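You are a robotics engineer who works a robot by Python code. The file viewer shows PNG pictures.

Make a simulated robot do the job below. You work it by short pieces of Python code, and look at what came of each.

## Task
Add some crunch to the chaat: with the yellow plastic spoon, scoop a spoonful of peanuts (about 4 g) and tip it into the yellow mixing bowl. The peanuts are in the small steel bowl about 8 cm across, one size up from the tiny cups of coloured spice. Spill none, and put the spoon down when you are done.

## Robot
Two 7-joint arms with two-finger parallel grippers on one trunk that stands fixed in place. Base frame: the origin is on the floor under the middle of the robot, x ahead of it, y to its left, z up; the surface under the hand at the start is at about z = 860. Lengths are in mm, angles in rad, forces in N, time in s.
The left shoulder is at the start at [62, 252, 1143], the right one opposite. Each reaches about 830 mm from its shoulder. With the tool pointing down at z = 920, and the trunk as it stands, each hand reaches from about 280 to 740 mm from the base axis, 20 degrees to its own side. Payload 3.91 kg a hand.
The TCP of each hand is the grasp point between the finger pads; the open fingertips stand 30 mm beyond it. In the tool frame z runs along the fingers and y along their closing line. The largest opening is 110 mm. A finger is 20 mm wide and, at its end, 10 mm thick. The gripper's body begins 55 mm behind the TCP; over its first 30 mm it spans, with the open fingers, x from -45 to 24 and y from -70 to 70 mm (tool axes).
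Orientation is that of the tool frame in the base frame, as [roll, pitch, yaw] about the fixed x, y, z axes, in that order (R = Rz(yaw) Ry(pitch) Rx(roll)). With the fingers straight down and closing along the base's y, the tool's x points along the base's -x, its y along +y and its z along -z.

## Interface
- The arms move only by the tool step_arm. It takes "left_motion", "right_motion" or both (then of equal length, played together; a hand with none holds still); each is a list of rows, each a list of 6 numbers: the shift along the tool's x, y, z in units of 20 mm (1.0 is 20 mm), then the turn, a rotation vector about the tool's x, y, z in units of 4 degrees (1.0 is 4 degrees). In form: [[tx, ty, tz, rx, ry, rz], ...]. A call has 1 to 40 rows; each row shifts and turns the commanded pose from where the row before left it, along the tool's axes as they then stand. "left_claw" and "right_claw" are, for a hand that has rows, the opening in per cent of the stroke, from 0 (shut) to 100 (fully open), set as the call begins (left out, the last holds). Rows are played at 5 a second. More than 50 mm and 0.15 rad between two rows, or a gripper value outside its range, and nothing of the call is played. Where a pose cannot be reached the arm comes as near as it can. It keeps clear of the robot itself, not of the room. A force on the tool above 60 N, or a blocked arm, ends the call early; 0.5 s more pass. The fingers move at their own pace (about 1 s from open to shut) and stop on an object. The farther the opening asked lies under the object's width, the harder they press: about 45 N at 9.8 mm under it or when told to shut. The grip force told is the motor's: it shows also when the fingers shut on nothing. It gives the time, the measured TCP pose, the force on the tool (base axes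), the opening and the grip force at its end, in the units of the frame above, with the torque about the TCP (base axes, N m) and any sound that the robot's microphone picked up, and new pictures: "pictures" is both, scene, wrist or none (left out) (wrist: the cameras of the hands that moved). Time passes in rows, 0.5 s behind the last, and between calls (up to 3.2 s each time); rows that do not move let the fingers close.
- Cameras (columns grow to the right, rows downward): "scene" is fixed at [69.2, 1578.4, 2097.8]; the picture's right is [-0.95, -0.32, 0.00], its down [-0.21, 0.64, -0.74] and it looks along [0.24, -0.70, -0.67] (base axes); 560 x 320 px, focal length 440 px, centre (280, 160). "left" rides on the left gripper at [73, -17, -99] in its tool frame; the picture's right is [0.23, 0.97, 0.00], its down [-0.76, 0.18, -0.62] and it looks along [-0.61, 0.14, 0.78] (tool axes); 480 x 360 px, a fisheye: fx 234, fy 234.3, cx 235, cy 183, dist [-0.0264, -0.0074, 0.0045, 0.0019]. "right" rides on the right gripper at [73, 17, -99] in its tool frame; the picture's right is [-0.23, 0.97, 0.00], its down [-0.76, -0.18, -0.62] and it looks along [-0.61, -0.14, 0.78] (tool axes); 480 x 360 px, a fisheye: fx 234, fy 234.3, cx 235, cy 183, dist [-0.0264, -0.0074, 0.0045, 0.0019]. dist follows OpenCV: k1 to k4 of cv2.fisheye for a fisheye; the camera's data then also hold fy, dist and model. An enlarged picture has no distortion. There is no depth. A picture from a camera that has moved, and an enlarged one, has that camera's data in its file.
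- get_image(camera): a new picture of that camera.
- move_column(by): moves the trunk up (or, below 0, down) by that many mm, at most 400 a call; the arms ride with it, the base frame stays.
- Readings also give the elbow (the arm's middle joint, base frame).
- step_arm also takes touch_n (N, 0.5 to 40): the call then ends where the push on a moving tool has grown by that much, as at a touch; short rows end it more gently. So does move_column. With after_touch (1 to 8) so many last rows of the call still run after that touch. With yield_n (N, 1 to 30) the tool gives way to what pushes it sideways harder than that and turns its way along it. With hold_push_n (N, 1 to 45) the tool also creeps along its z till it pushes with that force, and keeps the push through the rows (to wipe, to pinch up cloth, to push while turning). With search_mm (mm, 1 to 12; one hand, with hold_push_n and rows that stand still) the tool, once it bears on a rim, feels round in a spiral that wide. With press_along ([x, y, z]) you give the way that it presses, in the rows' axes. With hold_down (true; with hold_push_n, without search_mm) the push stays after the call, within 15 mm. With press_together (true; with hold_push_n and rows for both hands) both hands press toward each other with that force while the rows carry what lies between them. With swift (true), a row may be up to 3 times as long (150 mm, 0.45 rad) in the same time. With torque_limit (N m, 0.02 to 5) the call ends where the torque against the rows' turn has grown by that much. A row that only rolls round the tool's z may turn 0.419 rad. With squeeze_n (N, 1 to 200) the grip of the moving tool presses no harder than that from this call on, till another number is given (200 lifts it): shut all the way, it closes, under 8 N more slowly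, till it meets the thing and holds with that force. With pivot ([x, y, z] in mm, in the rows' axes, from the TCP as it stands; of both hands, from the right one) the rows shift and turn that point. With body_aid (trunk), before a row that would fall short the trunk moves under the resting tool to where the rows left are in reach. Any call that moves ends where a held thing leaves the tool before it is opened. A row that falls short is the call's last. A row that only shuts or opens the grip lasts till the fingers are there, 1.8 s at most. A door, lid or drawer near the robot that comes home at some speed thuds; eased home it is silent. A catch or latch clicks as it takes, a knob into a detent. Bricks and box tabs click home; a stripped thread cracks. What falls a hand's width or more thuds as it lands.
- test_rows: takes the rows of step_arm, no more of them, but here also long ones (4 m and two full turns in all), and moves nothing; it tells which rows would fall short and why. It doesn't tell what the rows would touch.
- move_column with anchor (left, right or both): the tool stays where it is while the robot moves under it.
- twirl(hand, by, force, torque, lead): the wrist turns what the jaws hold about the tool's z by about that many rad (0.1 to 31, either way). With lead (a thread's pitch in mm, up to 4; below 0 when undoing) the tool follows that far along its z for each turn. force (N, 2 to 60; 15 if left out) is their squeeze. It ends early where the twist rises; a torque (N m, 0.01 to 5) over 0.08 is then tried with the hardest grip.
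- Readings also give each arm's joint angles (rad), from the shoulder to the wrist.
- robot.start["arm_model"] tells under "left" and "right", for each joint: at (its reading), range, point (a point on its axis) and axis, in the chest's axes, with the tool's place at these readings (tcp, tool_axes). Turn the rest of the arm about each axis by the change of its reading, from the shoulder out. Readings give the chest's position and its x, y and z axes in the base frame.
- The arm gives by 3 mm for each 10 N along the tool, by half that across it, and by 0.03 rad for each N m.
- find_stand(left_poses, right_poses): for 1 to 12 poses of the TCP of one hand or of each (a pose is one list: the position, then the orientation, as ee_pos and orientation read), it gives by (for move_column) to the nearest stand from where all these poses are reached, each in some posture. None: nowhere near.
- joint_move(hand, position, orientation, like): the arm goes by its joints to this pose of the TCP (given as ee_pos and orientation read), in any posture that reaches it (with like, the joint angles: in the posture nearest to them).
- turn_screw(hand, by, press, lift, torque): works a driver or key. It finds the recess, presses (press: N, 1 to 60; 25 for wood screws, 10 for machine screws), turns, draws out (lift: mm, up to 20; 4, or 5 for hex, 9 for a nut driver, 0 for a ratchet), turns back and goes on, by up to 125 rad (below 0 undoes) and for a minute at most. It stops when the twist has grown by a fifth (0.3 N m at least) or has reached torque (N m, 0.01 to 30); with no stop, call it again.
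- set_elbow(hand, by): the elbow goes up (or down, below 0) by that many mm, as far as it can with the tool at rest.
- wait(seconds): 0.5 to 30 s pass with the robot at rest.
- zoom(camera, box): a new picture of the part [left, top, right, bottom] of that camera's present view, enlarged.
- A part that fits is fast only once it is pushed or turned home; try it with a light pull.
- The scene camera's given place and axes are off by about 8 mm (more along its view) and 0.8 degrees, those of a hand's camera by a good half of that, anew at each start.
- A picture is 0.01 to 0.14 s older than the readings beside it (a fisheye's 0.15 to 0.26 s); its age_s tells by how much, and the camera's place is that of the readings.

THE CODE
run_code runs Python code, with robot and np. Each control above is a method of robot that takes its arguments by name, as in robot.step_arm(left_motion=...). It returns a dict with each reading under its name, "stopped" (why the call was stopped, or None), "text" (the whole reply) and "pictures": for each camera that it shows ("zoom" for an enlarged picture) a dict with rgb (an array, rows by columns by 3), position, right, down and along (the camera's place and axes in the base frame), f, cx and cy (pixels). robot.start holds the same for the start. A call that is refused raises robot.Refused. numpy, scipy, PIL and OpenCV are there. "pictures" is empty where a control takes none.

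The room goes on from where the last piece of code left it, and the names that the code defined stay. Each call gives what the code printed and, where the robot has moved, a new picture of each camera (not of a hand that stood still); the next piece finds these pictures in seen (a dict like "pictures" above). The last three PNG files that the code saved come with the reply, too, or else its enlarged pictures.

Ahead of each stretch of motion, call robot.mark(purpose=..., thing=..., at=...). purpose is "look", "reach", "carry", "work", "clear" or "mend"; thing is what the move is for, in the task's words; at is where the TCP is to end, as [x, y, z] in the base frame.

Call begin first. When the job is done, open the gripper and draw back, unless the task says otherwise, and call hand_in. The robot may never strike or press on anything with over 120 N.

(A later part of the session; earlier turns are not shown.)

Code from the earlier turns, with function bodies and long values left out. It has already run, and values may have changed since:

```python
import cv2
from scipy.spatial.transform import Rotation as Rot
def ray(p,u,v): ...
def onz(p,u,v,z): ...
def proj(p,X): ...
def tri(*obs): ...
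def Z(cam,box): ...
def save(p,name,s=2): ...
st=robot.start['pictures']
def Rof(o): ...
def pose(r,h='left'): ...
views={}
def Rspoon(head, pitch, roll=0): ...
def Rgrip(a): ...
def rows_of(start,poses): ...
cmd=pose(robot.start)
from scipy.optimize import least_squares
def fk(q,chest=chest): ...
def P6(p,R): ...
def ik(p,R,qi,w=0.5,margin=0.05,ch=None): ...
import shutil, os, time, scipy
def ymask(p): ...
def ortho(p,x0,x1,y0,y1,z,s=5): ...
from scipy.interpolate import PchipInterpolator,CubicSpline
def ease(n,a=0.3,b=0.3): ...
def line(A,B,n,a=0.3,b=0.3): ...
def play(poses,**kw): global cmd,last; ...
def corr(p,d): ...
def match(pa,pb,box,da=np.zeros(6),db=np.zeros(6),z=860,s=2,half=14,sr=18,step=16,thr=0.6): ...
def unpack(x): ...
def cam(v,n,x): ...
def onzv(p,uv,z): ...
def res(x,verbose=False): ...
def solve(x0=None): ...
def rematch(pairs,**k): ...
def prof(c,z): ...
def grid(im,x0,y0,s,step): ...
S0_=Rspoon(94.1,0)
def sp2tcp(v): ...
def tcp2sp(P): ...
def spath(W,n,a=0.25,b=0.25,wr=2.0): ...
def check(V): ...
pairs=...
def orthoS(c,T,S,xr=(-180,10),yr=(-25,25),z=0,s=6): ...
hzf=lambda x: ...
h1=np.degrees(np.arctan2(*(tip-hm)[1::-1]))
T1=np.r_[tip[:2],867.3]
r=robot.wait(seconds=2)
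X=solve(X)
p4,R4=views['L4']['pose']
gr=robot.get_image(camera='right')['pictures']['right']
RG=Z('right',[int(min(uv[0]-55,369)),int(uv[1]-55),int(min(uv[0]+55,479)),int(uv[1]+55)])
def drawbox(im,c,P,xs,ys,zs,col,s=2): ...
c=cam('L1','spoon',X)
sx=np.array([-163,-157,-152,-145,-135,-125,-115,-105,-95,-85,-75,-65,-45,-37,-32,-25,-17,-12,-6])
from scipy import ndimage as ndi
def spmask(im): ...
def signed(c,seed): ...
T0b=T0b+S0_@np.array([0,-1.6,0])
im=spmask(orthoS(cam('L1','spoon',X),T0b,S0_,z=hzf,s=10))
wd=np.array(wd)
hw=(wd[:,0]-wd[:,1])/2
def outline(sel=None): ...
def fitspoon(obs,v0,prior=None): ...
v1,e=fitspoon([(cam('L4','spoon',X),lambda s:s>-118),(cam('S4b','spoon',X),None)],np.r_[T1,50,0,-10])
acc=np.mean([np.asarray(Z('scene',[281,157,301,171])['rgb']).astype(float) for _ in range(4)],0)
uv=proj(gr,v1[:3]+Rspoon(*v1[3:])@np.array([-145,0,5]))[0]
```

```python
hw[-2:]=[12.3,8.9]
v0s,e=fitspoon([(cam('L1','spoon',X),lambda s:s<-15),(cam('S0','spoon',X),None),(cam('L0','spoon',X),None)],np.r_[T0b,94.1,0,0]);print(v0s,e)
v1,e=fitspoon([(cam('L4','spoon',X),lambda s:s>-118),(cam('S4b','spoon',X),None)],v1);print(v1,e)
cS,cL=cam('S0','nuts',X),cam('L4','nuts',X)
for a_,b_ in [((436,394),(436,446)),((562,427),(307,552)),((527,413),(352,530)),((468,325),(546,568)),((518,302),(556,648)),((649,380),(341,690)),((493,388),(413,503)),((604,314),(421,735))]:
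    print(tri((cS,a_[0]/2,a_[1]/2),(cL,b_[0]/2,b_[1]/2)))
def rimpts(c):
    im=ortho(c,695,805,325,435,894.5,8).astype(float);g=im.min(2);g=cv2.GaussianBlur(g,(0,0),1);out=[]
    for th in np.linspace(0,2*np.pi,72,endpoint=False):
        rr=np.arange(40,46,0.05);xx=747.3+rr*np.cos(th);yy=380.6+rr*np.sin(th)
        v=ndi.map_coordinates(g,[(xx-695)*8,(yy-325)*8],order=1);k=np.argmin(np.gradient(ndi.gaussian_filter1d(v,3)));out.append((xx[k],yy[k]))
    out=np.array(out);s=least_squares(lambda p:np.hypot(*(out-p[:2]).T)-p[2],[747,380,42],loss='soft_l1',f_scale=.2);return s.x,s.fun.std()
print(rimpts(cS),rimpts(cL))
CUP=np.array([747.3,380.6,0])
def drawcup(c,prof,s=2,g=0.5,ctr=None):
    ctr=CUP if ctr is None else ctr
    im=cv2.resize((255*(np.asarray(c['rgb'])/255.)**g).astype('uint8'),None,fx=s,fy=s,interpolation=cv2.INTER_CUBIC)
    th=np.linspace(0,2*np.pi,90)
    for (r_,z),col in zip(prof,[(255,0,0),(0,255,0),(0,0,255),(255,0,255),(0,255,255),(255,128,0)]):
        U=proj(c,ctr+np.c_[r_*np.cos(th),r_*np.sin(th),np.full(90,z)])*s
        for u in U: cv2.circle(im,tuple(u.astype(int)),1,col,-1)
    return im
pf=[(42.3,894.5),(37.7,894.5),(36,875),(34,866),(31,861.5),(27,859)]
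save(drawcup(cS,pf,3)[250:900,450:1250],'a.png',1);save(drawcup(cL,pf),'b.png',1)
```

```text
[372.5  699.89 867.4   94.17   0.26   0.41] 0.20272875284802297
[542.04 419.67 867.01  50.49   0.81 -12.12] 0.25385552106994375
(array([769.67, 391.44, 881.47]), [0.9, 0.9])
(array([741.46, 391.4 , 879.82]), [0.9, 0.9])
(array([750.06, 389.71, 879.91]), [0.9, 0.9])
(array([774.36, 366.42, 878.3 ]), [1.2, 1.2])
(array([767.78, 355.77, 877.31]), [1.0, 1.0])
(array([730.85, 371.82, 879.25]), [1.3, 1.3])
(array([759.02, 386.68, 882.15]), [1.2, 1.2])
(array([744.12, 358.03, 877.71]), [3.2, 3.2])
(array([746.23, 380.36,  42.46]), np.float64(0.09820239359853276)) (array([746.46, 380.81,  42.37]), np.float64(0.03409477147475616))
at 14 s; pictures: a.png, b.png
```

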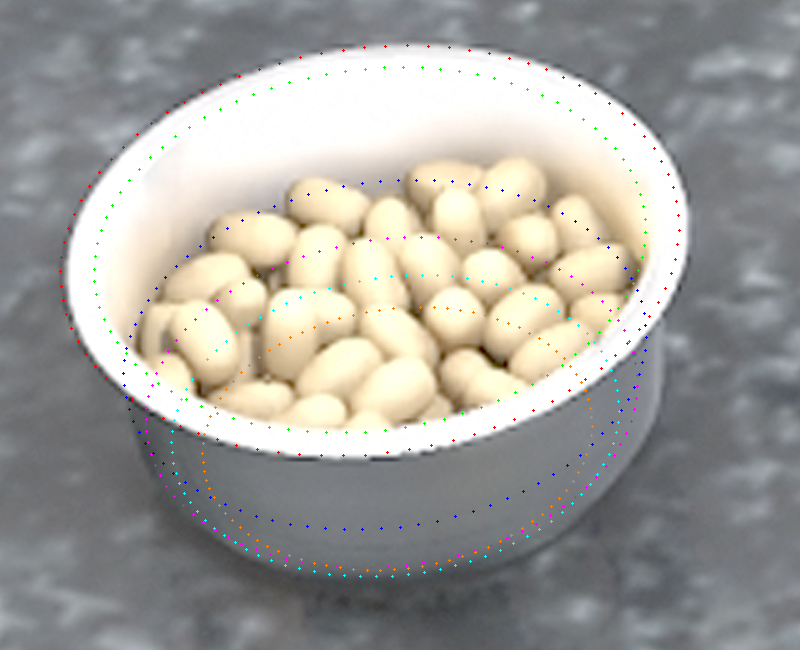

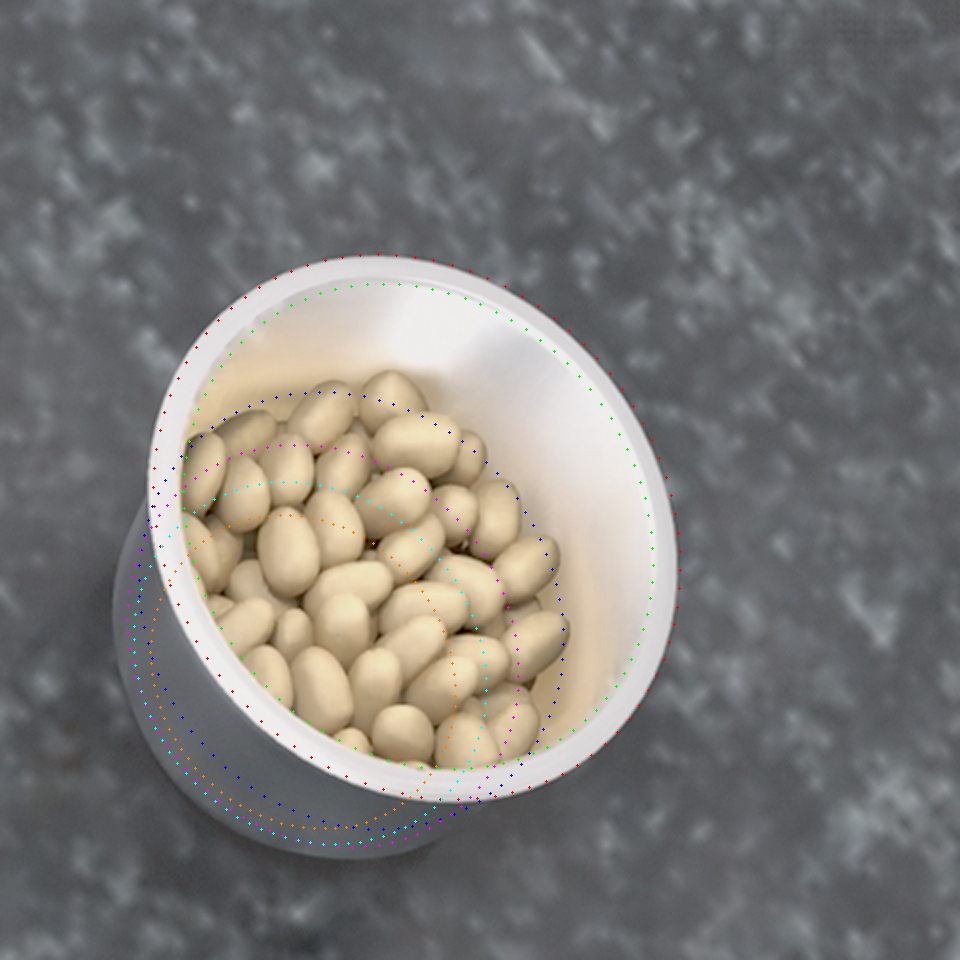

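```python
src='''
import numpy as np,sys,pickle,time
from scipy.spatial import cKDTree
from scipy.interpolate import PchipInterpolator
from scipy.spatial.transform import Rotation as Rot
SX=np.array([-53.5,-52.5,-50,-45,-37,-31,-25,-17,-12,-6,-2.5,-0.7,0]);HW=np.array([0,4.5,9,13.05,15.4,15.9,15.65,14,12.3,8.9,5.6,2.6,0])
def spoon_pts(step=0.35):
    P=[]
    ss=-26.75+26.75*np.cos(np.linspace(0,np.pi,int(70/step)));w=PchipInterpolator(SX,HW)(ss)
    for rho in np.linspace(0,1,int(28/step)):
        for sg in (1,-1):
            P.append(np.c_[-28+(ss+28)*rho*0.97,sg*w*rho*0.95,np.full(len(ss),-0.8-6.9*(1-rho**2)**0.8)])
    for s in np.arange(-100,-52,step):
        w=np.interp(s,[-100,-75,-65,-53],[5.5,4.6,4.85,6.5])-0.8;y=np.arange(-w,w,step)
        P.append(np.c_[np.full(len(y),s),y,np.full(len(y),np.interp(s,[-100,-75,-59,-52],[5,2.3,0.2,-0.8]))])
    return np.vstack(P)
PROF=np.array([(0,1.5),(27,1.5),(30.5,2.6),(33.5,5.2),(35.5,9),(36.7,16),(37.7,35.5),(42.4,35.5)])
def cup2d(r,z):
    q=np.stack([r,z],-1)[...,None,:];a=PROF[:-1];d=PROF[1:]-a
    t=np.clip(((q-a)*d).sum(-1)/(d*d).sum(-1),0,1);e=q-a-t[...,None]*d;D=np.linalg.norm(e,axis=-1);k=D.argmin(-1)
    e=np.take_along_axis(e,k[...,None,None],-2)[...,0,:];D=D.min(-1);sg=np.sign(d[k][...,0]*e[...,1]-d[k][...,1]*e[...,0]+1e-12)
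    sg=np.where(r>42.4,1,sg)
    return D*sg,e/(D[...,None]+1e-9)*sg[...,None]
SPC=spoon_pts(1.5)
def clearance(v):
    R=Rot.from_euler('YX',[v[2],v[3] if len(v)>3 else 0],degrees=True).as_matrix();W=SPC@R.T+[v[0],0,v[1]]
    return cup2d(np.hypot(W[:,0],W[:,1]),W[:,2])[0].min()-0.8
_g={}
def grids():
    if not _g:
        r,z=np.meshgrid(np.arange(0,60,0.25),np.arange(-5,70,0.25),indexing='ij');_g['cd'],_g['cn']=cup2d(r,z)
        P=spoon_pts();G=np.stack(np.meshgrid(np.arange(-90,7,0.5),np.arange(-22,22.1,0.5),np.arange(-15,11,0.5),indexing='ij'),-1)
        d,k=cKDTree(P).query(G,distance_upper_bound=6.5);P=np.vstack([P,[0,0,-999]]);_g['sp']=P[k].astype('f')
    return _g
def dot(a,b):return a[0]*b[0]+a[1]*b[1]+a[2]*b[2]
def cross(a,b):return np.array([a[1]*b[2]-a[2]*b[1],a[2]*b[0]-a[0]*b[2],a[0]*b[1]-a[1]*b[0]])
RAD,HL=3.9,2.4
def init(B,N,seed):
    rg=np.random.default_rng(seed);X=[]
    for b in range(B):
        p=[]
        while len(p)<N:
            q=np.r_[rg.uniform(-30,30,2),rg.uniform(9,105)]
            if np.hypot(q[0],q[1])<29 and (not p or np.linalg.norm(np.array(p)-q,axis=1).min()>11.8):p.append(q)
        X+=p
    u=rg.normal(size=(3,B*N));u/=np.sqrt(dot(u,u));return np.array(X).T.copy(),u
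def run(x,u,N,trajs,T,mu=0.5,mus=0.4,dt=4e-4,drag=0.5,snaps=()):
    g=grids();x=x.copy();u=u.copy();n=x.shape[1];B=n//N;bi=np.arange(n)//N
    v=np.zeros((3,n));w=np.zeros((3,n));k=1.0e6;kt=3e5;cn=350.;I=10.
    ns=int(T/dt);tt=np.arange(ns+1)*dt
    if trajs is not None:
        V=np.array([PchipInterpolator(t[:,0],t[:,1:])(np.minimum(tt,t[-1,0])) for t in trajs])
        if V.shape[2]==3:V=np.concatenate([V,0*V[...,:1]],2)
        RS=Rot.from_euler('YX',V[...,2:4].reshape(-1,2),degrees=True).as_matrix().reshape(B,-1,3,3);PS=np.stack([V[...,0],0*V[...,0],V[...,1]],-1)
    xi=np.zeros((3,n*(N+5)));stamp=np.full(n*(N+5),-9);cp=np.zeros((2,B));cv=np.zeros((2,B));Fs=np.zeros((3,B));Fmax=np.zeros(B);out=[]
    ar=np.arange(n);a2=np.r_[ar,ar];s2=np.repeat([HL,-HL],n)
    for it in range(ns):
        if it%15==0:
            y=x.T.copy();y[:,1]+=bi*500;pr=cKDTree(y).query_pairs(2*(RAD+HL)+0.7,output_type='ndarray');I_,J_=pr[:,0],pr[:,1]
        ui,uj=u.take(I_,1),u.take(J_,1);r=x.take(I_,1)-x.take(J_,1);b=dot(ui,uj);c=dot(ui,r);f=dot(uj,r)
        s=np.clip((b*f-c)/(1.02-b*b),-HL,HL);t=np.clip((b*s+f)/1.01,-HL,HL);s=np.clip((b*t-c)/1.01,-HL,HL)
        e=r+s*ui-t*uj;d=np.sqrt(dot(e,e));m=np.nonzero(d<2*RAD)[0]
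        i,j=I_[m],J_[m];nn=e.take(m,1)/d[m];ri=s[m]*ui.take(m,1)-RAD*nn;rj=t[m]*uj.take(m,1)+RAD*nn
        L=[(i,nn,2*RAD-d[m],ri,v.take(j,1)+cross(w.take(j,1),rj),i*(N+5)+j%N)]
        if it%15==0:keep=d<2*RAD+1.0;I_,J_=I_[keep],J_[keep]
        o=s2*u.take(a2,1);p=x.take(a2,1)+o;p[:2]-=cp.take(bi[a2],1);rr=np.hypot(p[0],p[1])+1e-9
        pz=p[2] if trajs is not None else np.minimum(p[2],30)
        ir=np.clip((rr*4+0.5).astype(int),0,239);iz=np.clip(((pz+5)*4+0.5).astype(int),0,299);n2=g['cn'][ir,iz]
        d=g['cd'][ir,iz]+n2[:,0]*(rr-ir/4)+n2[:,1]*(pz+5-iz/4);m=np.nonzero(d<RAD)[0];i=a2[m]
        nn=np.array([n2[m,0]*p[0,m]/rr[m],n2[m,0]*p[1,m]/rr[m],n2[m,1]])
        L.append((i,nn,RAD-d[m],o.take(m,1)-RAD*nn,np.vstack([cv.take(bi[i],1),np.zeros(len(i))]),i*(N+5)+N+m//n))
        if trajs is not None:
            if it%15==0:
                q=np.einsum('nji,nj->ni',RS[bi,it],x.T-PS[bi,it]);near=np.nonzero((q[:,0]<8)&(abs(q[:,1])<24)&(q[:,2]>-17)&(q[:,2]<11))[0]
                a3=np.tile(near,3);k3=np.repeat([0,1,2],len(near));s3=(k3-1)*HL;b3=bi[a3]
            o=s3*u.take(a3,1);p=(x.take(a3,1)+o).T;R=RS[b3,it];q=np.einsum('nji,nj->ni',R,p-PS[b3,it])
            ix=np.clip(((q-[-90,-22,-15])*2+0.5).astype(int),0,np.array(g['sp'].shape[:3])-1);c=g['sp'][ix[:,0],ix[:,1],ix[:,2]]
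            gp=ix*0.5+[-90,-22,-15];e=gp-c;e/=np.sqrt((e*e).sum(1))[:,None]+1e-9;d=((q-c)*e).sum(1);d[abs(q-gp).max(1)>0.5]=99;m=np.nonzero(d<RAD+0.8)[0];i=a3[m]
            nn=np.einsum('nij,nj->in',R[m],e[m]);vs=(np.einsum('nij,nj->in',RS[b3[m],it+1]-R[m],c[m])+(PS[b3[m],it+1]-PS[b3[m],it]).T)/dt
            L.append((i,nn,RAD+0.8-d[m],o.take(m,1)-RAD*nn,vs,i*(N+5)+N+2+k3[m]))
        n0=len(L[0][0]);n1=n0+len(L[1][0])
        i,nn,pen,ri,vo,key=[np.concatenate([l[q_] for l in L],-1) for q_ in range(6)]
        vr=v.take(i,1)+cross(w.take(i,1),ri)-vo;vn=dot(vr,nn);fn=np.maximum(k*pen-cn*vn,0);vt=vr-vn*nn
        z=xi.take(key,1)*(stamp[key]==it-1);z+=vt*dt-dot(z,nn)*nn;ft=-kt*z-60*vt;lim=fn*mus;lim[:n0]=fn[:n0]*mu
        sc=np.minimum(1,lim/(np.sqrt(dot(ft,ft))+1e-9));ft*=sc;xi[:,key]=z*sc;stamp[key]=it
        F=fn*nn+ft;Ti=cross(ri,F);Tj=cross(rj,F[:,:n0]);ij=np.r_[i,j]
        for a in range(3):
            v[a]+=dt*np.bincount(ij,np.concatenate([F[a],-F[a,:n0]]),n);w[a]+=dt/I*np.bincount(ij,np.concatenate([Ti[a],-Tj[a]]),n)
        v[2]-=9810*dt;v*=1-drag*dt;w*=1-15*dt;x+=v*dt;u+=cross(w,u)*dt;u/=np.sqrt(dot(u,u))
        low=x[2]<-3
        if low.any():v[:,low]=0;x[2,low]=-3
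        if trajs is not None:
            Fc=np.array([-np.bincount(bi[i[n0:n1]],F[a,n0:n1],B) for a in range(3)]);Mc=90.
            cv+=dt*Fc[:2]/Mc;sp=np.hypot(*cv)+1e-12;cv*=np.maximum(0,1-dt*0.5*(9810-Fc[2]/Mc)/sp);cp+=cv*dt
            Fs+=0.02*(np.array([np.bincount(bi[i[n1:]],F[a,n1:],B) for a in range(3)])*0.47e-6-Fs);Fmax=np.maximum(Fmax,np.sqrt(dot(Fs,Fs)))
        if any(int(s_/dt)==it for s_ in snaps):out.append((x.copy(),u.copy()))
    rr=np.hypot(*(x[:2]-cp[:,bi]))
    return dict(x=x,u=u,on=np.bincount(bi,x[2]>38,B),spill=np.bincount(bi,(rr>42)&(x[2]<30),B),F=Fmax,slide=np.hypot(*cp),snaps=out)
if __name__=='__main__':
    job=pickle.load(open(sys.argv[1],'rb'));res=[]
    for j in job:
        res.append(run(**j));pickle.dump(res,open(sys.argv[1]+'.out','wb'))
'''
open('dem.py','w').write(src)
import sys,importlib;sys.path.insert(0,os.getcwd());import dem;importlib.reload(dem)
t=time.time();N=96;x,u=dem.init(6,N,1);o=dem.run(x,u,N,None,1.0,drag=25);print(time.time()-t)
beds=o;zz=np.sort(o['x'][2].reshape(6,N),1);print(zz[:,-25:].mean(1),zz[:,-1])
cLo=corr(views['L4old']['z']['nuts'],X[:6])
for a_,b_ in [((436,394),(417,444)),((562,427),(288,551)),((527,413),(334,529)),((468,325),(527,567)),((518,302),(537,647)),((649,380),(322,689)),((493,388),(394,502))]:
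    print(tri((cS,a_[0]/2,a_[1]/2),(cL,b_[0]/2,b_[1]/2)))
```

```text
9.339514970779419
[20.64 20.76 20.83 20.53 20.62 21.31] [24.73 25.06 27.3  24.06 25.17 25.18]
(array([768.01, 393.21, 882.22]), [0.2, 0.2])
(array([739.81, 393.07, 880.54]), [0.2, 0.2])
(array([748.51, 391.3 , 880.57]), [0.2, 0.2])
(array([772.75, 368.14, 878.91]), [0.0, 0.0])
(array([766.16, 357.51, 877.93]), [0.2, 0.2])
(array([729.21, 373.52, 879.99]), [0.1, 0.1])
(array([757.41, 388.35, 882.79]), [0.0, 0.0])
at 14 s; pictures: none, as the robot has not moved
```

```python
import subprocess,pickle
def timed(W,speed=30,t0=0.0):
    W=np.array(W,float);ds=np.linalg.norm(np.diff(W,axis=0)*np.array([1,1,0.8,0.5])[:W.shape[1]],axis=1)
    return np.c_[np.r_[0,np.cumsum(ds)]/speed,W]
def minclear(t):
    V=PchipInterpolator(t[:,0],t[:,1:])(np.linspace(0,t[-1,0],40));c=[dem.clearance(v) for v in V];k=int(np.argmin(c));return round(c[k],1),V[k]
def launch(cands,tag,**kw):
    global procs,jobnames
    names=list(cands);procs=[];jobnames=[]
    for h in range(2):
        nm=names[h::2];f=f'{tag}{h}.pk'
        if os.path.exists(f+'.out'):os.remove(f+'.out')
        pickle.dump([dict(dict(x=beds['x'],u=beds['u'],N=N,trajs=[cands[n][0]]*6,T=cands[n][0][-1,0]+0.2,**kw),**cands[n][1]) for n in nm],open(f,'wb'))
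        procs.append(subprocess.Popen([sys.executable,'dem.py',f],stderr=open(f+'.err','w'),env=dict(os.environ,OMP_NUM_THREADS='1',OPENBLAS_NUM_THREADS='1')));jobnames.append((f,nm))
def report(wait=50):
    t=time.time()
    while time.time()-t<wait and any(p.poll() is None for p in procs):time.sleep(1)
    R={}
    for f,nm in jobnames:
        e=open(f+'.err').read()
        if e:print(e[-800:])
        if os.path.exists(f+'.out'):R.update(zip(nm,pickle.load(open(f+'.out','rb'))))
    for n in sorted(R):o=R[n];print(n,'on',o['on'],'spill',o['spill'],'F',o['F'],'slide',np.round(o['slide']))
    print('running',[p.poll() is None for p in procs]);return R
cands={
'A55':timed([(-22,29,55),(-15,16,55),(-3,7,50),(15,7,34),(29,12,22),(32,24,12),(32,38,3),(32,50,0)]),
'B45':timed([(-20,28,45),(-9,16,45),(3,10,40),(17,10,30),(29,14,21),(32,24,12),(32,38,3),(32,50,0)]),
'C45':timed([(-20,28,45),(-11,18,45),(1,14,37),(15,14,26),(28,17,19),(32,26,11),(32,38,3),(32,50,0)]),
'D35':timed([(-17,28,35),(-3,17,35),(10,12,32),(22,11,26),(30,14,21),(32,24,12),(32,38,3),(32,50,0)]),
}
for n,t in cands.items():print(n,t[-1,0],minclear(t))
launch({n:(t,{}) for n,t in cands.items()},'j')
R=report(45)
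```

```text
A55 3.759464232844015 (np.float64(-1.0), array([-16.82,  18.38,  55.  ]))
B45 3.3873637752520462 (np.float64(-2.0), array([-13.29,  19.62,  45.  ]))
C45 3.2072747856692314 (np.float64(-2.0), array([-13.61,  19.87,  45.  ]))
D35 3.159977268798411 (np.float64(-3.0), array([-11.57,  22.82,  35.  ]))
A55 on [10. 12.  9. 12. 14. 11.] spill [0. 0. 0. 0. 0. 0.] F [1.36 1.67 1.16 1.56 1.57 1.68] slide [0. 0. 3. 1. 1. 3.]
B45 on [ 5. 10. 10. 10.  9.  8.] spill [0. 0. 0. 0. 0. 0.] F [0.67 0.56 0.42 0.68 2.76 0.76] slide [6. 2. 1. 1. 0. 4.]
C45 on [6. 5. 5. 6. 6. 8.] spill [0. 0. 0. 0. 1. 0.] F [0.41 0.85 0.57 0.79 1.95 1.22] slide [1. 1. 4. 1. 0. 0.]
D35 on [7. 7. 8. 8. 8. 7.] spill [0. 1. 0. 0. 0. 0.] F [1.01 0.84 1.58 0.76 2.46 1.33] slide [0. 0. 0. 1. 1. 0.]
running [False, False]
at 14 s; pictures: none, as the robot has not moved
```

```python
R=report(55)
```

```text
A55 on [10. 12.  9. 12. 14. 11.] spill [0. 0. 0. 0. 0. 0.] F [1.36 1.67 1.16 1.56 1.57 1.68] slide [0. 0. 3. 1. 1. 3.]
B45 on [ 5. 10. 10. 10.  9.  8.] spill [0. 0. 0. 0. 0. 0.] F [0.67 0.56 0.42 0.68 2.76 0.76] slide [6. 2. 1. 1. 0. 4.]
C45 on [6. 5. 5. 6. 6. 8.] spill [0. 0. 0. 0. 1. 0.] F [0.41 0.85 0.57 0.79 1.95 1.22] slide [1. 1. 4. 1. 0. 0.]
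D35 on [7. 7. 8. 8. 8. 7.] spill [0. 1. 0. 0. 0. 0.] F [1.01 0.84 1.58 0.76 2.46 1.33] slide [0. 0. 0. 1. 1. 0.]
running [False, False]
at 14 s; pictures: none, as the robot has not moved
```

```python
import itertools
from scipy.spatial import ConvexHull
body=np.array(list(itertools.product((-23,23),(-60,60),(-115,-55)))+list(itertools.product((-45,),(-23,23),(-115,-76))),float)
hull=ConvexHull(body).equations
th=np.linspace(0,2*np.pi,60)
cupspts=np.vstack([np.c_[x+30*np.cos(th),y+30*np.sin(th),np.full(60,892)] for x,y in [(430,199),(515,194)]])
def clr(P): 
    q=(cupspts-P[0])@P[1];return (q@hull[:,:3].T+hull[:,3]).max(1).min()
S1_=Rspoon(*v1[3:])
def mkgrasp(al,sc=-143,op=21,zmin=859.6):
    Gm=Rgrip(al);R=S1_@Gm
    p=v1[:3]+S1_@np.array([sc,0,0])-R@np.array([-10,0,30])
    low=(p+R@np.array([-10,-(op/2+8),30]))[2];dz=(zmin-low)/S1_[2,2];return (p+dz*S1_[:,2],R)
for al in (52,55,58,60,62):
    P=mkgrasp(al);hp=(v1[:3]+np.array([[s,0,hzf(s)] for s in (-155,-150,-145,-140,-135)])@S1_.T-P[0])@P[1]
    print(al,P[0],'cup clearance',round(clr(P),1),hp[:,[0,2]].ravel())
print('cup rim',tri((cam('S4b','cups',X),*proj(cam('S4b','cups',X),[599.5,189.5,892])[0]),(corr(views['L4old']['full'],X[:6]),*proj(corr(views['L4old']['full'],X[:6]),[599.5,189.5,892])[0])))
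cz=corr(Z('left',[310,190,365,245]),X[:6]+X[32:38])
save(np.hstack([grid(ortho(c,555,645,145,235,892,6),555,145,6,10) for c in (cam('S4b','cups',X),cz)]),'a.png',1)
```

```text
52 [436.77 298.85 889.49] cup clearance 16.0 [-10.49  15.16  -6.28  18.21  -2.58  21.67   0.77  25.39   4.09  29.14]
55 [436.06 297.67 888.58] cup clearance 10.8 [-9.72 15.15 -5.67 18.42 -2.16 22.07  1.   25.96  4.11 29.88]
58 [435.38 296.52 887.6 ] cup clearance 5.6 [-8.94 15.19 -5.07 18.66 -1.75 22.49  1.2  26.54  4.1  30.62]
60 [434.96 295.77 886.91] cup clearance 2.3 [-8.42 15.23 -4.68 18.84 -1.5  22.78  1.31 26.93  4.07 31.11]
62 [434.56 295.03 886.19] cup clearance -1.0 [-7.91 15.3  -4.29 19.04 -1.25 23.08  1.41 27.33  4.02 31.6 ]
cup rim (array([599.52, 189.49, 891.99]), [0.0, 0.0])
at 14 s; pictures: a.png
```

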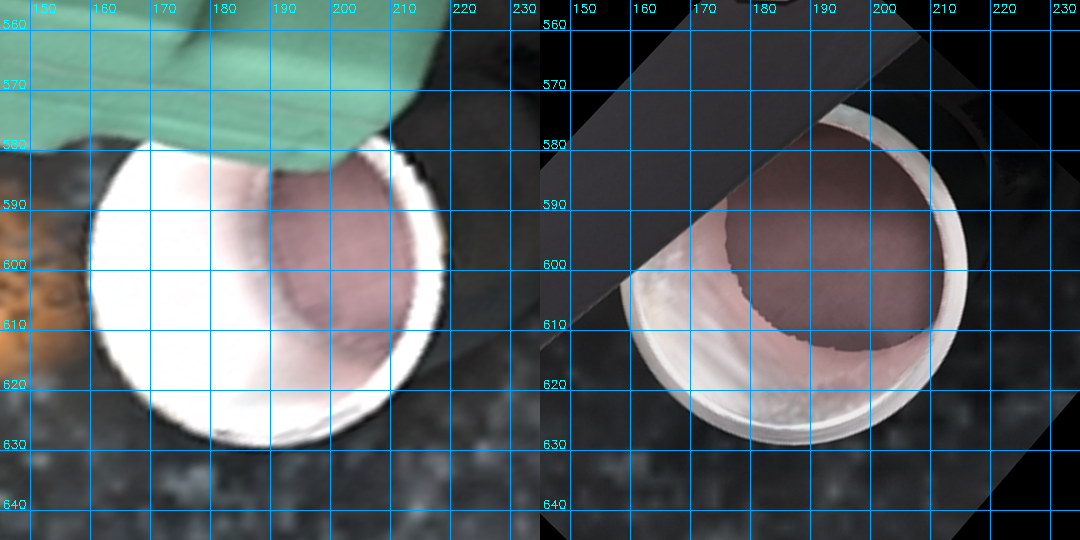

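```python
AL=57;g2=mkgrasp(AL,sc=-142)
up=S1_[:,2]
pre2=(g2[0]+20*up,g2[1])
A=cmd;rv=Rot.from_matrix(A[1].T@pre2[1]).as_rotvec();mid=pre2[0]+45*up;ps=[]
for s in ease(12,0.3,0.45):
    ps.append(((1-s)**2*A[0]+2*s*(1-s)*mid+s*s*pre2[0],A[1]@Rot.from_rotvec(min(1,s*1.1)*rv).as_matrix()))
print([round(clr(P)) for P in ps],clr(g2))
t=robot.test_rows(left_motion=rows_of(cmd,ps+line(pre2,g2,4)));print(t['text'])
if 'every row' in t['text']:
    robot.mark(purpose='mend',thing='pick up the fallen yellow plastic spoon',at=g2[0].tolist())
    r=play(ps,left_claw=20)
    cz=corr(Z('left',[160,30,350,220]),X[:6]);save(cz,'a.png')
    save(orthoS(cz,v1[:3],S1_,z=hzf),'b.png',1)
    save(Z('scene',[262,125,332,185]),'c.png')
```

```text
[159, 146, 128, 110, 93, 77, 63, 50, 39, 31, 27, 26] 7.117988189188072
every row is in reach
stopped None | pos [432.  301.1 908.2] err [-1.17  0.54  0.71] [ 0.16 -0.08  0.05]
{'stopped': None, 'time_s': 17.0, 'left_ee_pos': [432.0, 301.1, 908.2], 'left_orientation': [2.773, -0.951, 1.189], 'left_ft_force': [-0.2, 1.1, -0.4], 'left_moment': [0.01, -0.03, -0.01], 'left_width': 22.1, 'left_grip_force': 0.1, 'left_joint angles': [-0.805, 2.524, 0.679, 2.389, 0.681, -1.785, -0.23], 'left_elbow': [334.7, 428.2, 1207.3], "left joints allow a turn about the tool's z of": [2.793, -3.491], 'trunk travel left (down, up)': [-406.0, 108.0], 'chest position': [43.7, 0.0, 1153.5], 'chest axes': [[0.8979, 0.0, -0.4403], [0.0, 1.0, 0.0], [0.4403, 0.0, 0.8979]]}
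at 17 s; pictures: scene, left, a.png, b.png, c.png
```

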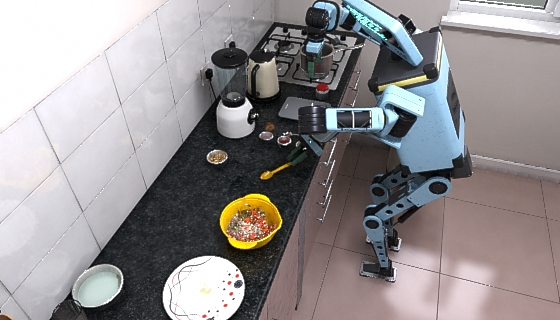

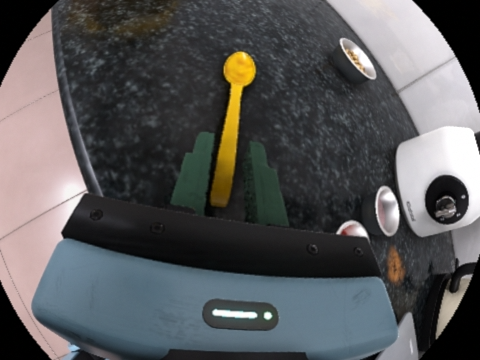

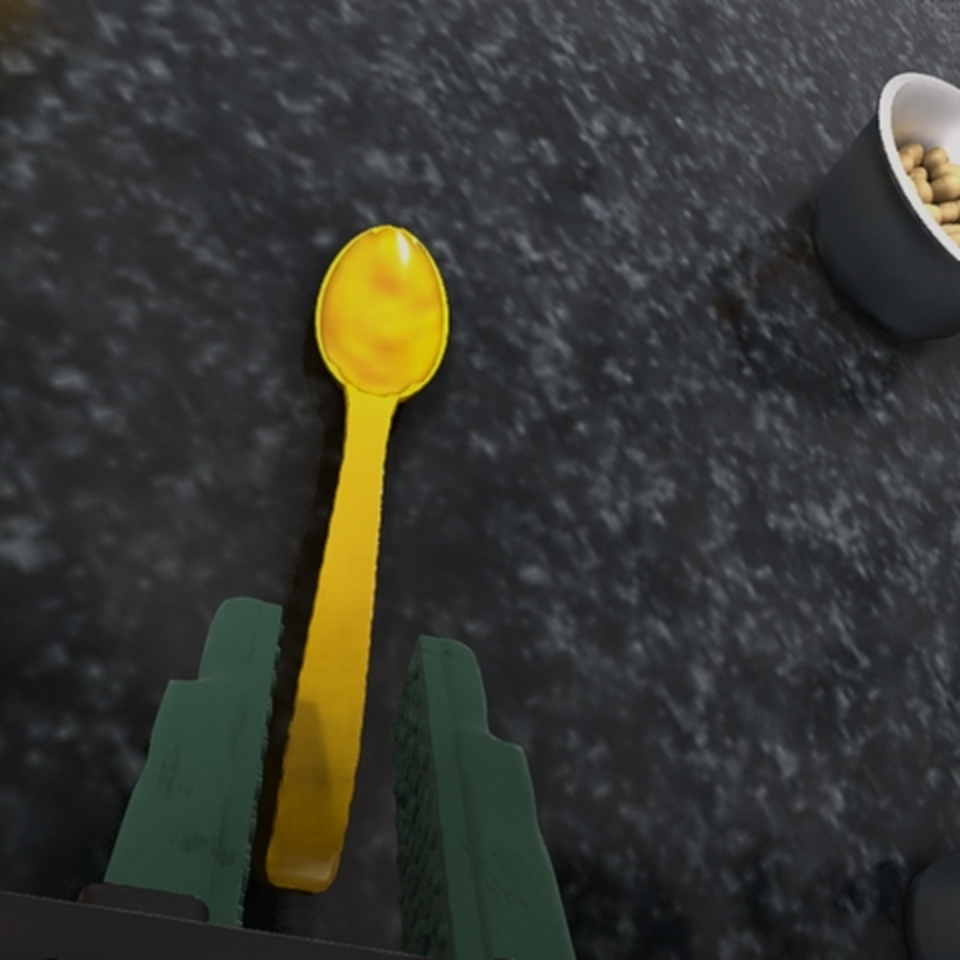

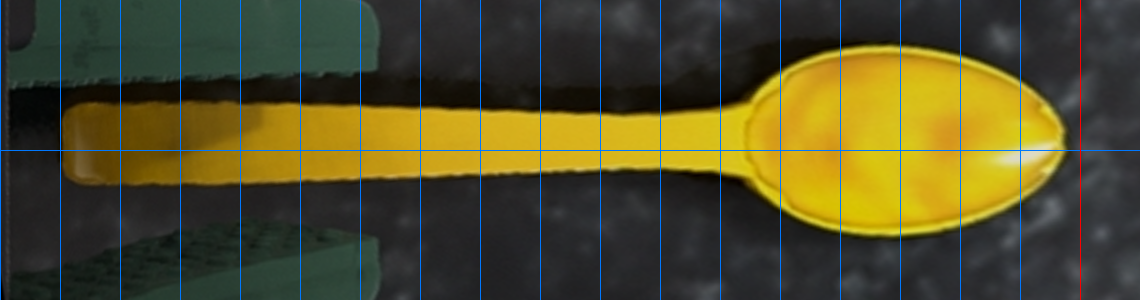

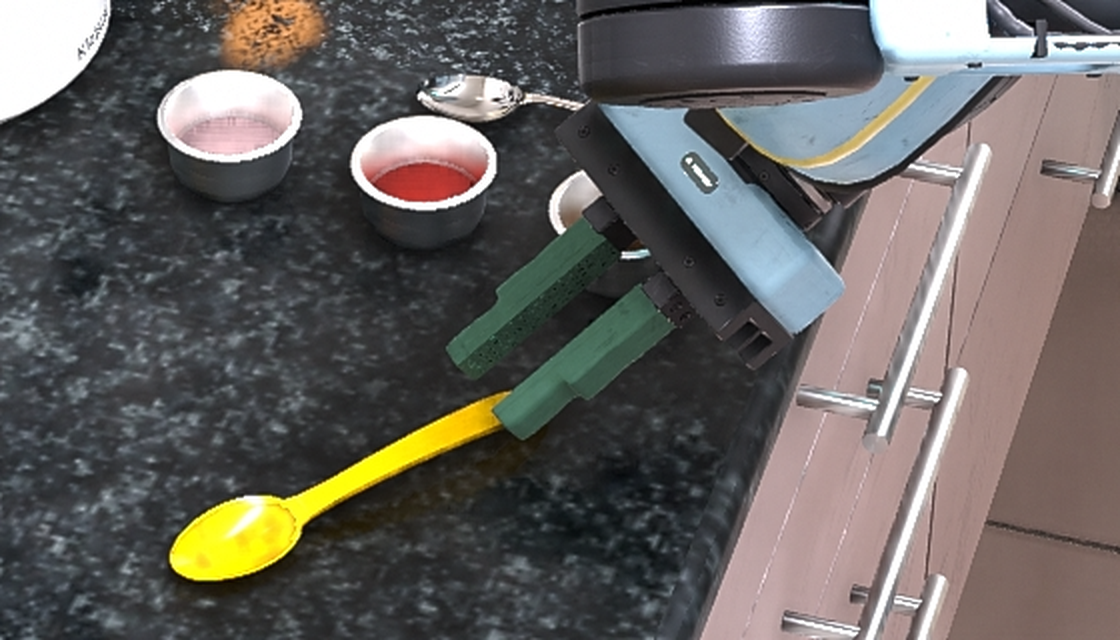

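```python
z5=Z('left',[160,30,350,220]);print(z5['position'],z5['age_s'],cz['position']);cz=corr(z5,X[:6]);print(cz['position'])
sg=corr(Z('scene',[262,125,332,185]),X[6:12])
print(fitspoon([(cz,lambda s:s>-130),(sg,lambda s:s>-130)],v1),v1)
p5,R5=pose(last)
im=cv2.resize(np.asarray(sg['rgb']).astype('uint8'),None,fx=2,fy=2,interpolation=cv2.INTER_CUBIC)
drawbox(im,sg,(p5,R5),(-10,10),(11,21),(0,30),(255,0,0));drawbox(im,sg,(p5,R5),(-10,10),(-21,-11),(0,30),(255,0,0));drawbox(im,sg,(p5,R5),(-23,23),(-60,60),(-115,-55),(255,255,0))
save(im,'a.png',1);save(orthoS(cz,v1[:3],S1_,z=hzf),'b.png',1)
views['L5']=dict(pose=(p5,R5),z=dict(nuts=Z('left',[320,28,384,92]),t1=z5))
save(drawcup(corr(views['L5']['z']['nuts'],X[:6]),[]),'c.png',1)
```

```text
[ 374.3  295.4 1015.5] 0.188 [ 371.88  291.67 1025.35]
[ 371.88  291.67 1025.35]
(array([541.41, 419.21, 866.31,  49.  ,   3.14, -11.35]), np.float64(0.6742908969065465)) [542.04 419.67 867.01  50.49   0.81 -12.12]
at 17 s; pictures: a.png, b.png, c.png
```

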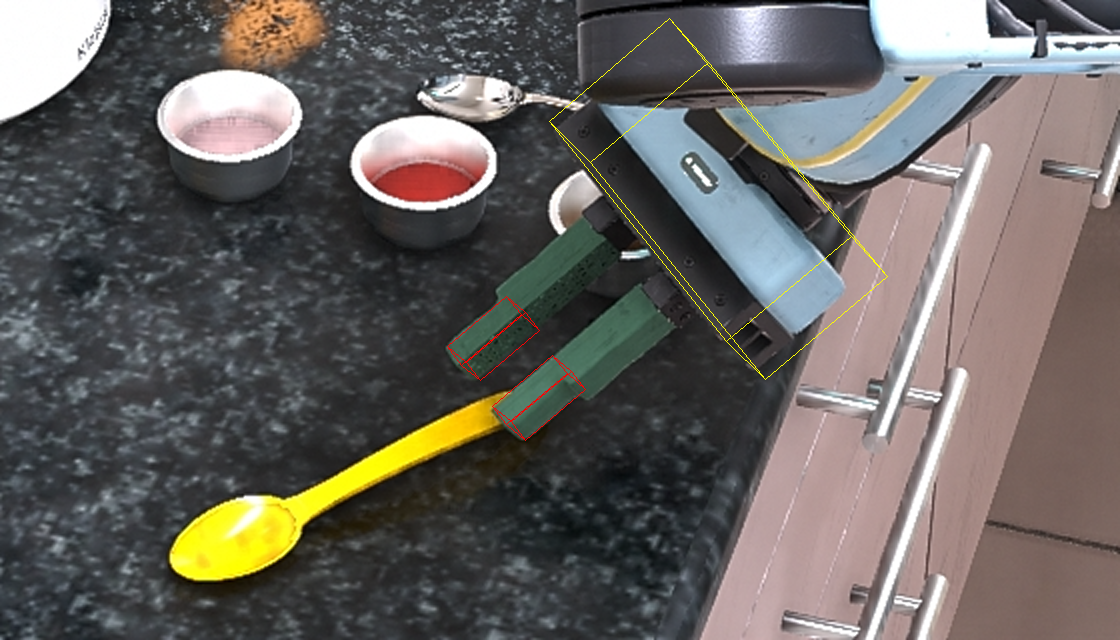

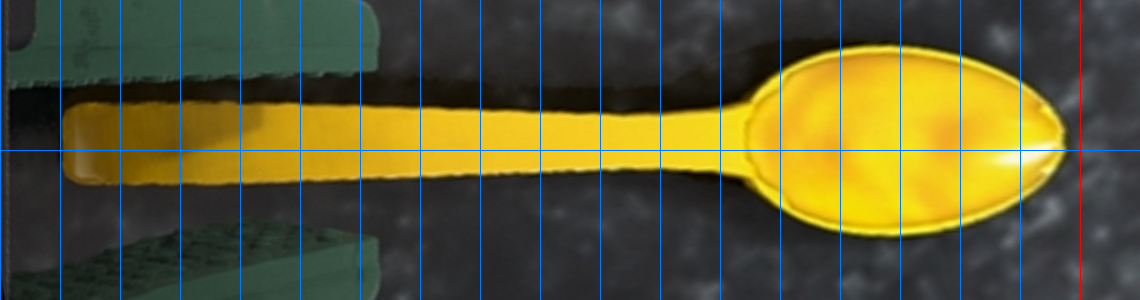

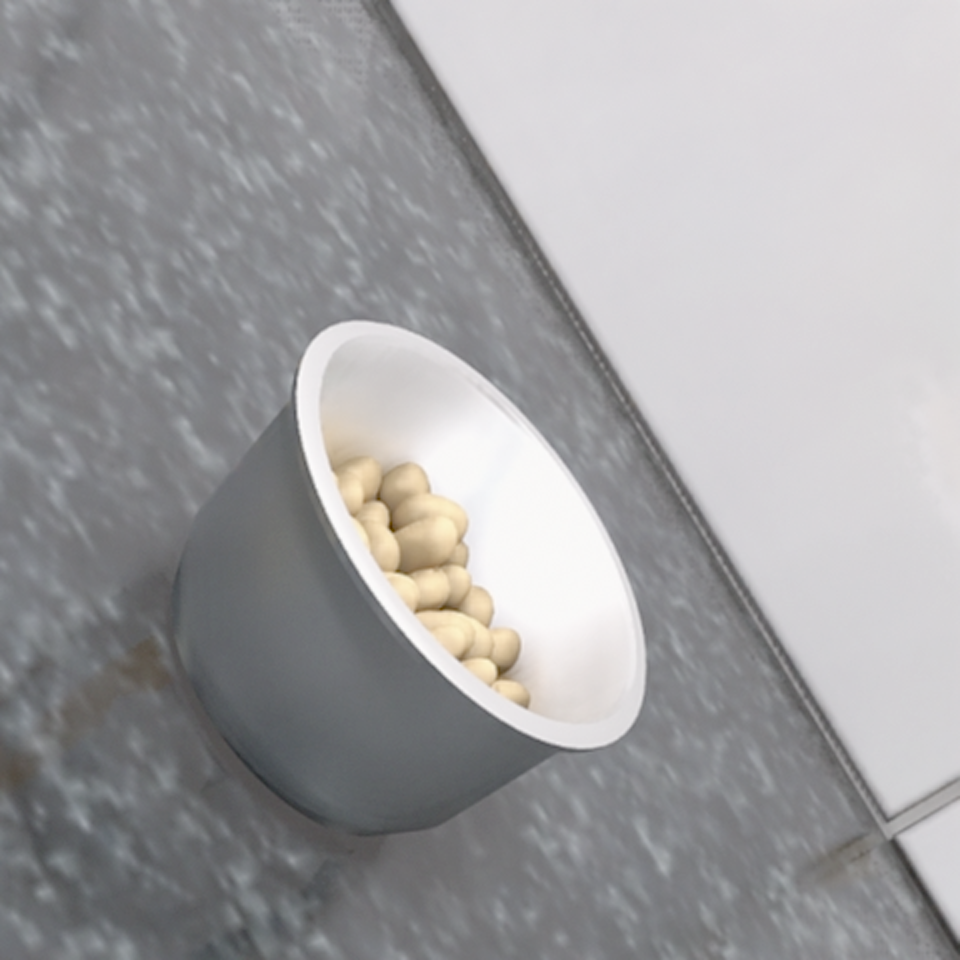

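```python
tgt=(g2[0]+np.array([0.4,-0.2,0]),g2[1])
r=play(line(cmd,tgt,5,0.2,0.5)+[tgt]*2)
e=(pose(r)[0]-g2[0])@S1_;print('err in spoon axes',e)
BOX=[200,25,290,115];BOX2=[170,30,350,210]
shots=[]
def shot(tag):
    shots.append((tag,last['time_s'],last['left_width'],last['left_grip_force'],Z('left',[215,30,275,90]),Z('left',[180,110,290,220]),pose(last)))
shot('open')
if r['stopped'] is None and abs(e[1])<2 and np.linalg.norm(r['left_mean force'])<4:
    r=play([cmd]*5,left_claw=0,squeeze_n=12);shot('closed')
    if 12<r['left_width']<15:
        lift=(cmd[0]+[0,0,6],cmd[1])
        r=play(line(cmd,lift,3)+[lift]);shot('lift')
        last=robot.wait(seconds=1.5);shot('w')
for s in shots:print(s[:4])
save(np.vstack([np.hstack([s[k]['rgb'] for s in shots]) for k in (4,5)]),'a.png',0.9)
```

```text
stopped None | pos [436.2 298.1 888.8] err [-0.44  0.63  0.87] [ 0.05 -0.04  0.05]
{'stopped': None, 'time_s': 18.5, 'left_ee_pos': [436.2, 298.1, 888.8], 'left_orientation': [2.773, -0.949, 1.189], 'left_ft_force': [-0.6, 0.0, 0.0], 'left_mean force': [-0.03, 0.42, 0.36], 'left_moment': [-0.04, 0.01, -0.01], 'left_width': 22.1, 'left_grip_force': 0.1, 'left_joint angles': [-0.859, 2.557, 0.67, 2.342, 0.654, -1.775, -0.204], 'left_elbow': [346.2, 419.8, 1194.1], "left joints allow a turn about the tool's z of": [2.793, -3.491], 'trunk travel left (down, up)': [-406.0, 108.0], 'chest position': [43.7, 0.0, 1153.5], 'chest axes': [[0.8979, 0.0, -0.4402], [0.0, 1.0, 0.0], [0.4402, 0.0, 0.8979]]}
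err in spoon axes [0.29 0.11 0.91]
stopped None | pos [436.1 298.1 888.8] err [-0.54  0.63  0.87] [ 0.05 -0.04  0.05]
{'stopped': None, 'time_s': 20.3, 'left_ee_pos': [436.1, 298.1, 888.8], 'left_orientation': [2.773, -0.949, 1.189], 'left_ft_force': [-1.1, -0.3, 0.2], 'left_mean force': [0.21, -0.06, -0.04], 'left_moment': [0.0, 0.0, 0.0], 'left_width': 13.2, 'left_grip_force': 12.0, 'left_joint angles': [-0.859, 2.555, 0.67, 2.344, 0.656, -1.775, -0.204], 'left_elbow': [346.2, 419.8, 1194.1], "left joints allow a turn about the tool's z of": [2.793, -3.491], 'trunk travel left (down, up)': [-406.0, 108.0], 'chest position': [43.7, 0.0, 1153.5], 'chest axes': [[0.8979, 0.0, -0.4403], [0.0, 1.0, 0.0], [0.4403, 0.0, 0.8979]]}
stopped None | pos [435.2 297.4 893.9] err [-1.44 -0.07 -0.03] [ 0.05 -0.04  0.05]
{'stopped': None, 'time_s': 21.2, 'left_ee_pos': [435.2, 297.4, 893.9], 'left_orientation': [2.773, -0.949, 1.189], 'left_ft_force': [-0.5, 0.1, -0.4], 'left_moment': [0.01, -0.04, 0.0], 'left_width': 13.2, 'left_grip_force': 12.2, 'left_joint angles': [-0.843, 2.552, 0.674, 2.353, 0.667, -1.777, -0.211], 'left_elbow': [343.3, 421.5, 1197.1], "left joints allow a turn about the tool's z of": [2.793, -3.491], 'trunk travel left (down, up)': [-406.0, 108.0], 'chest position': [43.7, 0.0, 1153.5], 'chest axes': [[0.8979, 0.0, -0.4402], [0.0, 1.0, 0.0], [0.4402, 0.0, 0.8979]]}
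('open', 18.5, 22.1, 0.1)
('closed', 20.3, 13.2, 12.0)
('lift', 21.2, 13.2, 12.2)
('w', 22.7, 13.2, 11.6)
at 23 s; pictures: scene, left, a.png
```

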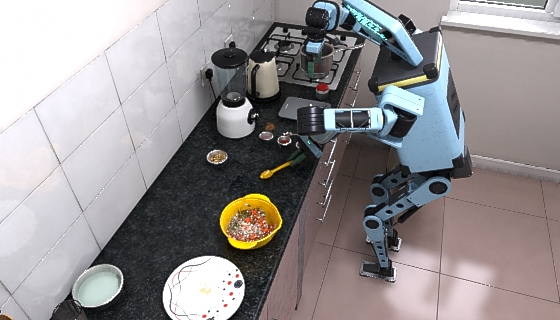

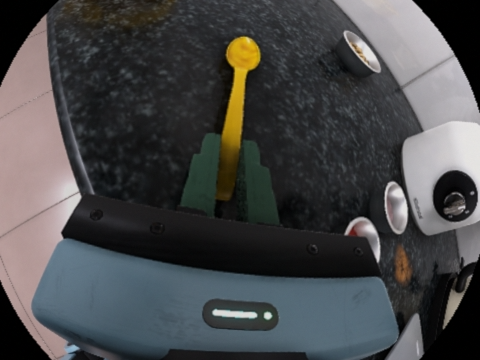

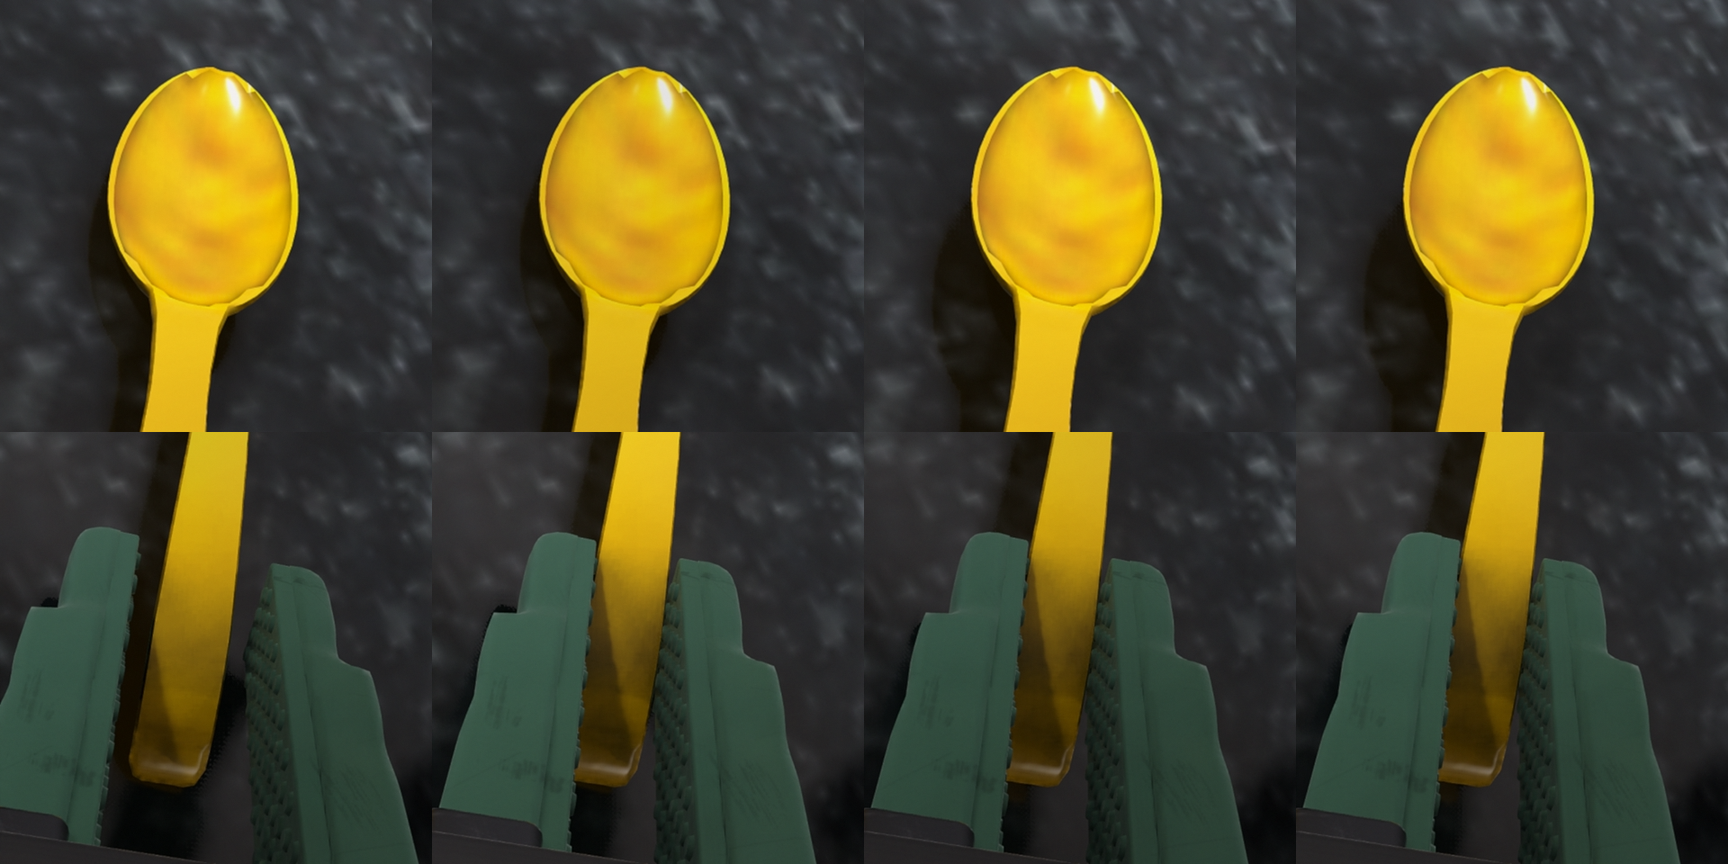

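```python
last=robot.wait(seconds=4);shot('w2')
def drift(a,b):
    ga,gb=[cv2.GaussianBlur(np.clip((np.asarray(k['rgb'])[...,0].astype('f')-np.asarray(k['rgb'])[...,2].astype('f')-30)/120,0,1),(0,0),1.5) for k in (a,b)]
    Wm=np.eye(2,3,dtype='f');_,Wm=cv2.findTransformECC(ga,gb,Wm,cv2.MOTION_AFFINE,(3,200,1e-7))
    c=np.array([226,220,1.]);return 'shift px',Wm@c-c[:2],'shear deg',round(float(np.degrees(Wm[1,0])),2),'scale',np.round((np.diag(Wm)-1)*100,2)
for s in shots:print(s[:4],drift(shots[1][4],s[4]))
print('px per mm',shots[1][4]['f']/215)
```

```text
('open', 18.5, 22.1, 0.1) ('shift px', array([0.47, 0.4 ]), 'shear deg', -0.13, 'scale', array([0.13, 0.08], dtype=float32))
('closed', 20.3, 13.2, 12.0) ('shift px', array([0., 0.]), 'shear deg', 0.0, 'scale', array([0., 0.], dtype=float32))
('lift', 21.2, 13.2, 12.2) ('shift px', array([-0.09,  0.28]), 'shear deg', -0.04, 'scale', array([0.13, 0.27], dtype=float32))
('w', 22.7, 13.2, 11.6) ('shift px', array([-0.1 ,  0.27]), 'shear deg', -0.03, 'scale', array([0.11, 0.23], dtype=float32))
('w2', 26.7, 13.2, 12.3) ('shift px', array([-0.11,  0.28]), 'shear deg', -0.03, 'scale', array([0.06, 0.19], dtype=float32))
px per mm 6.078604651162791
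at 27 s; pictures: scene, 208_zoom.png, 209_zoom.png
```

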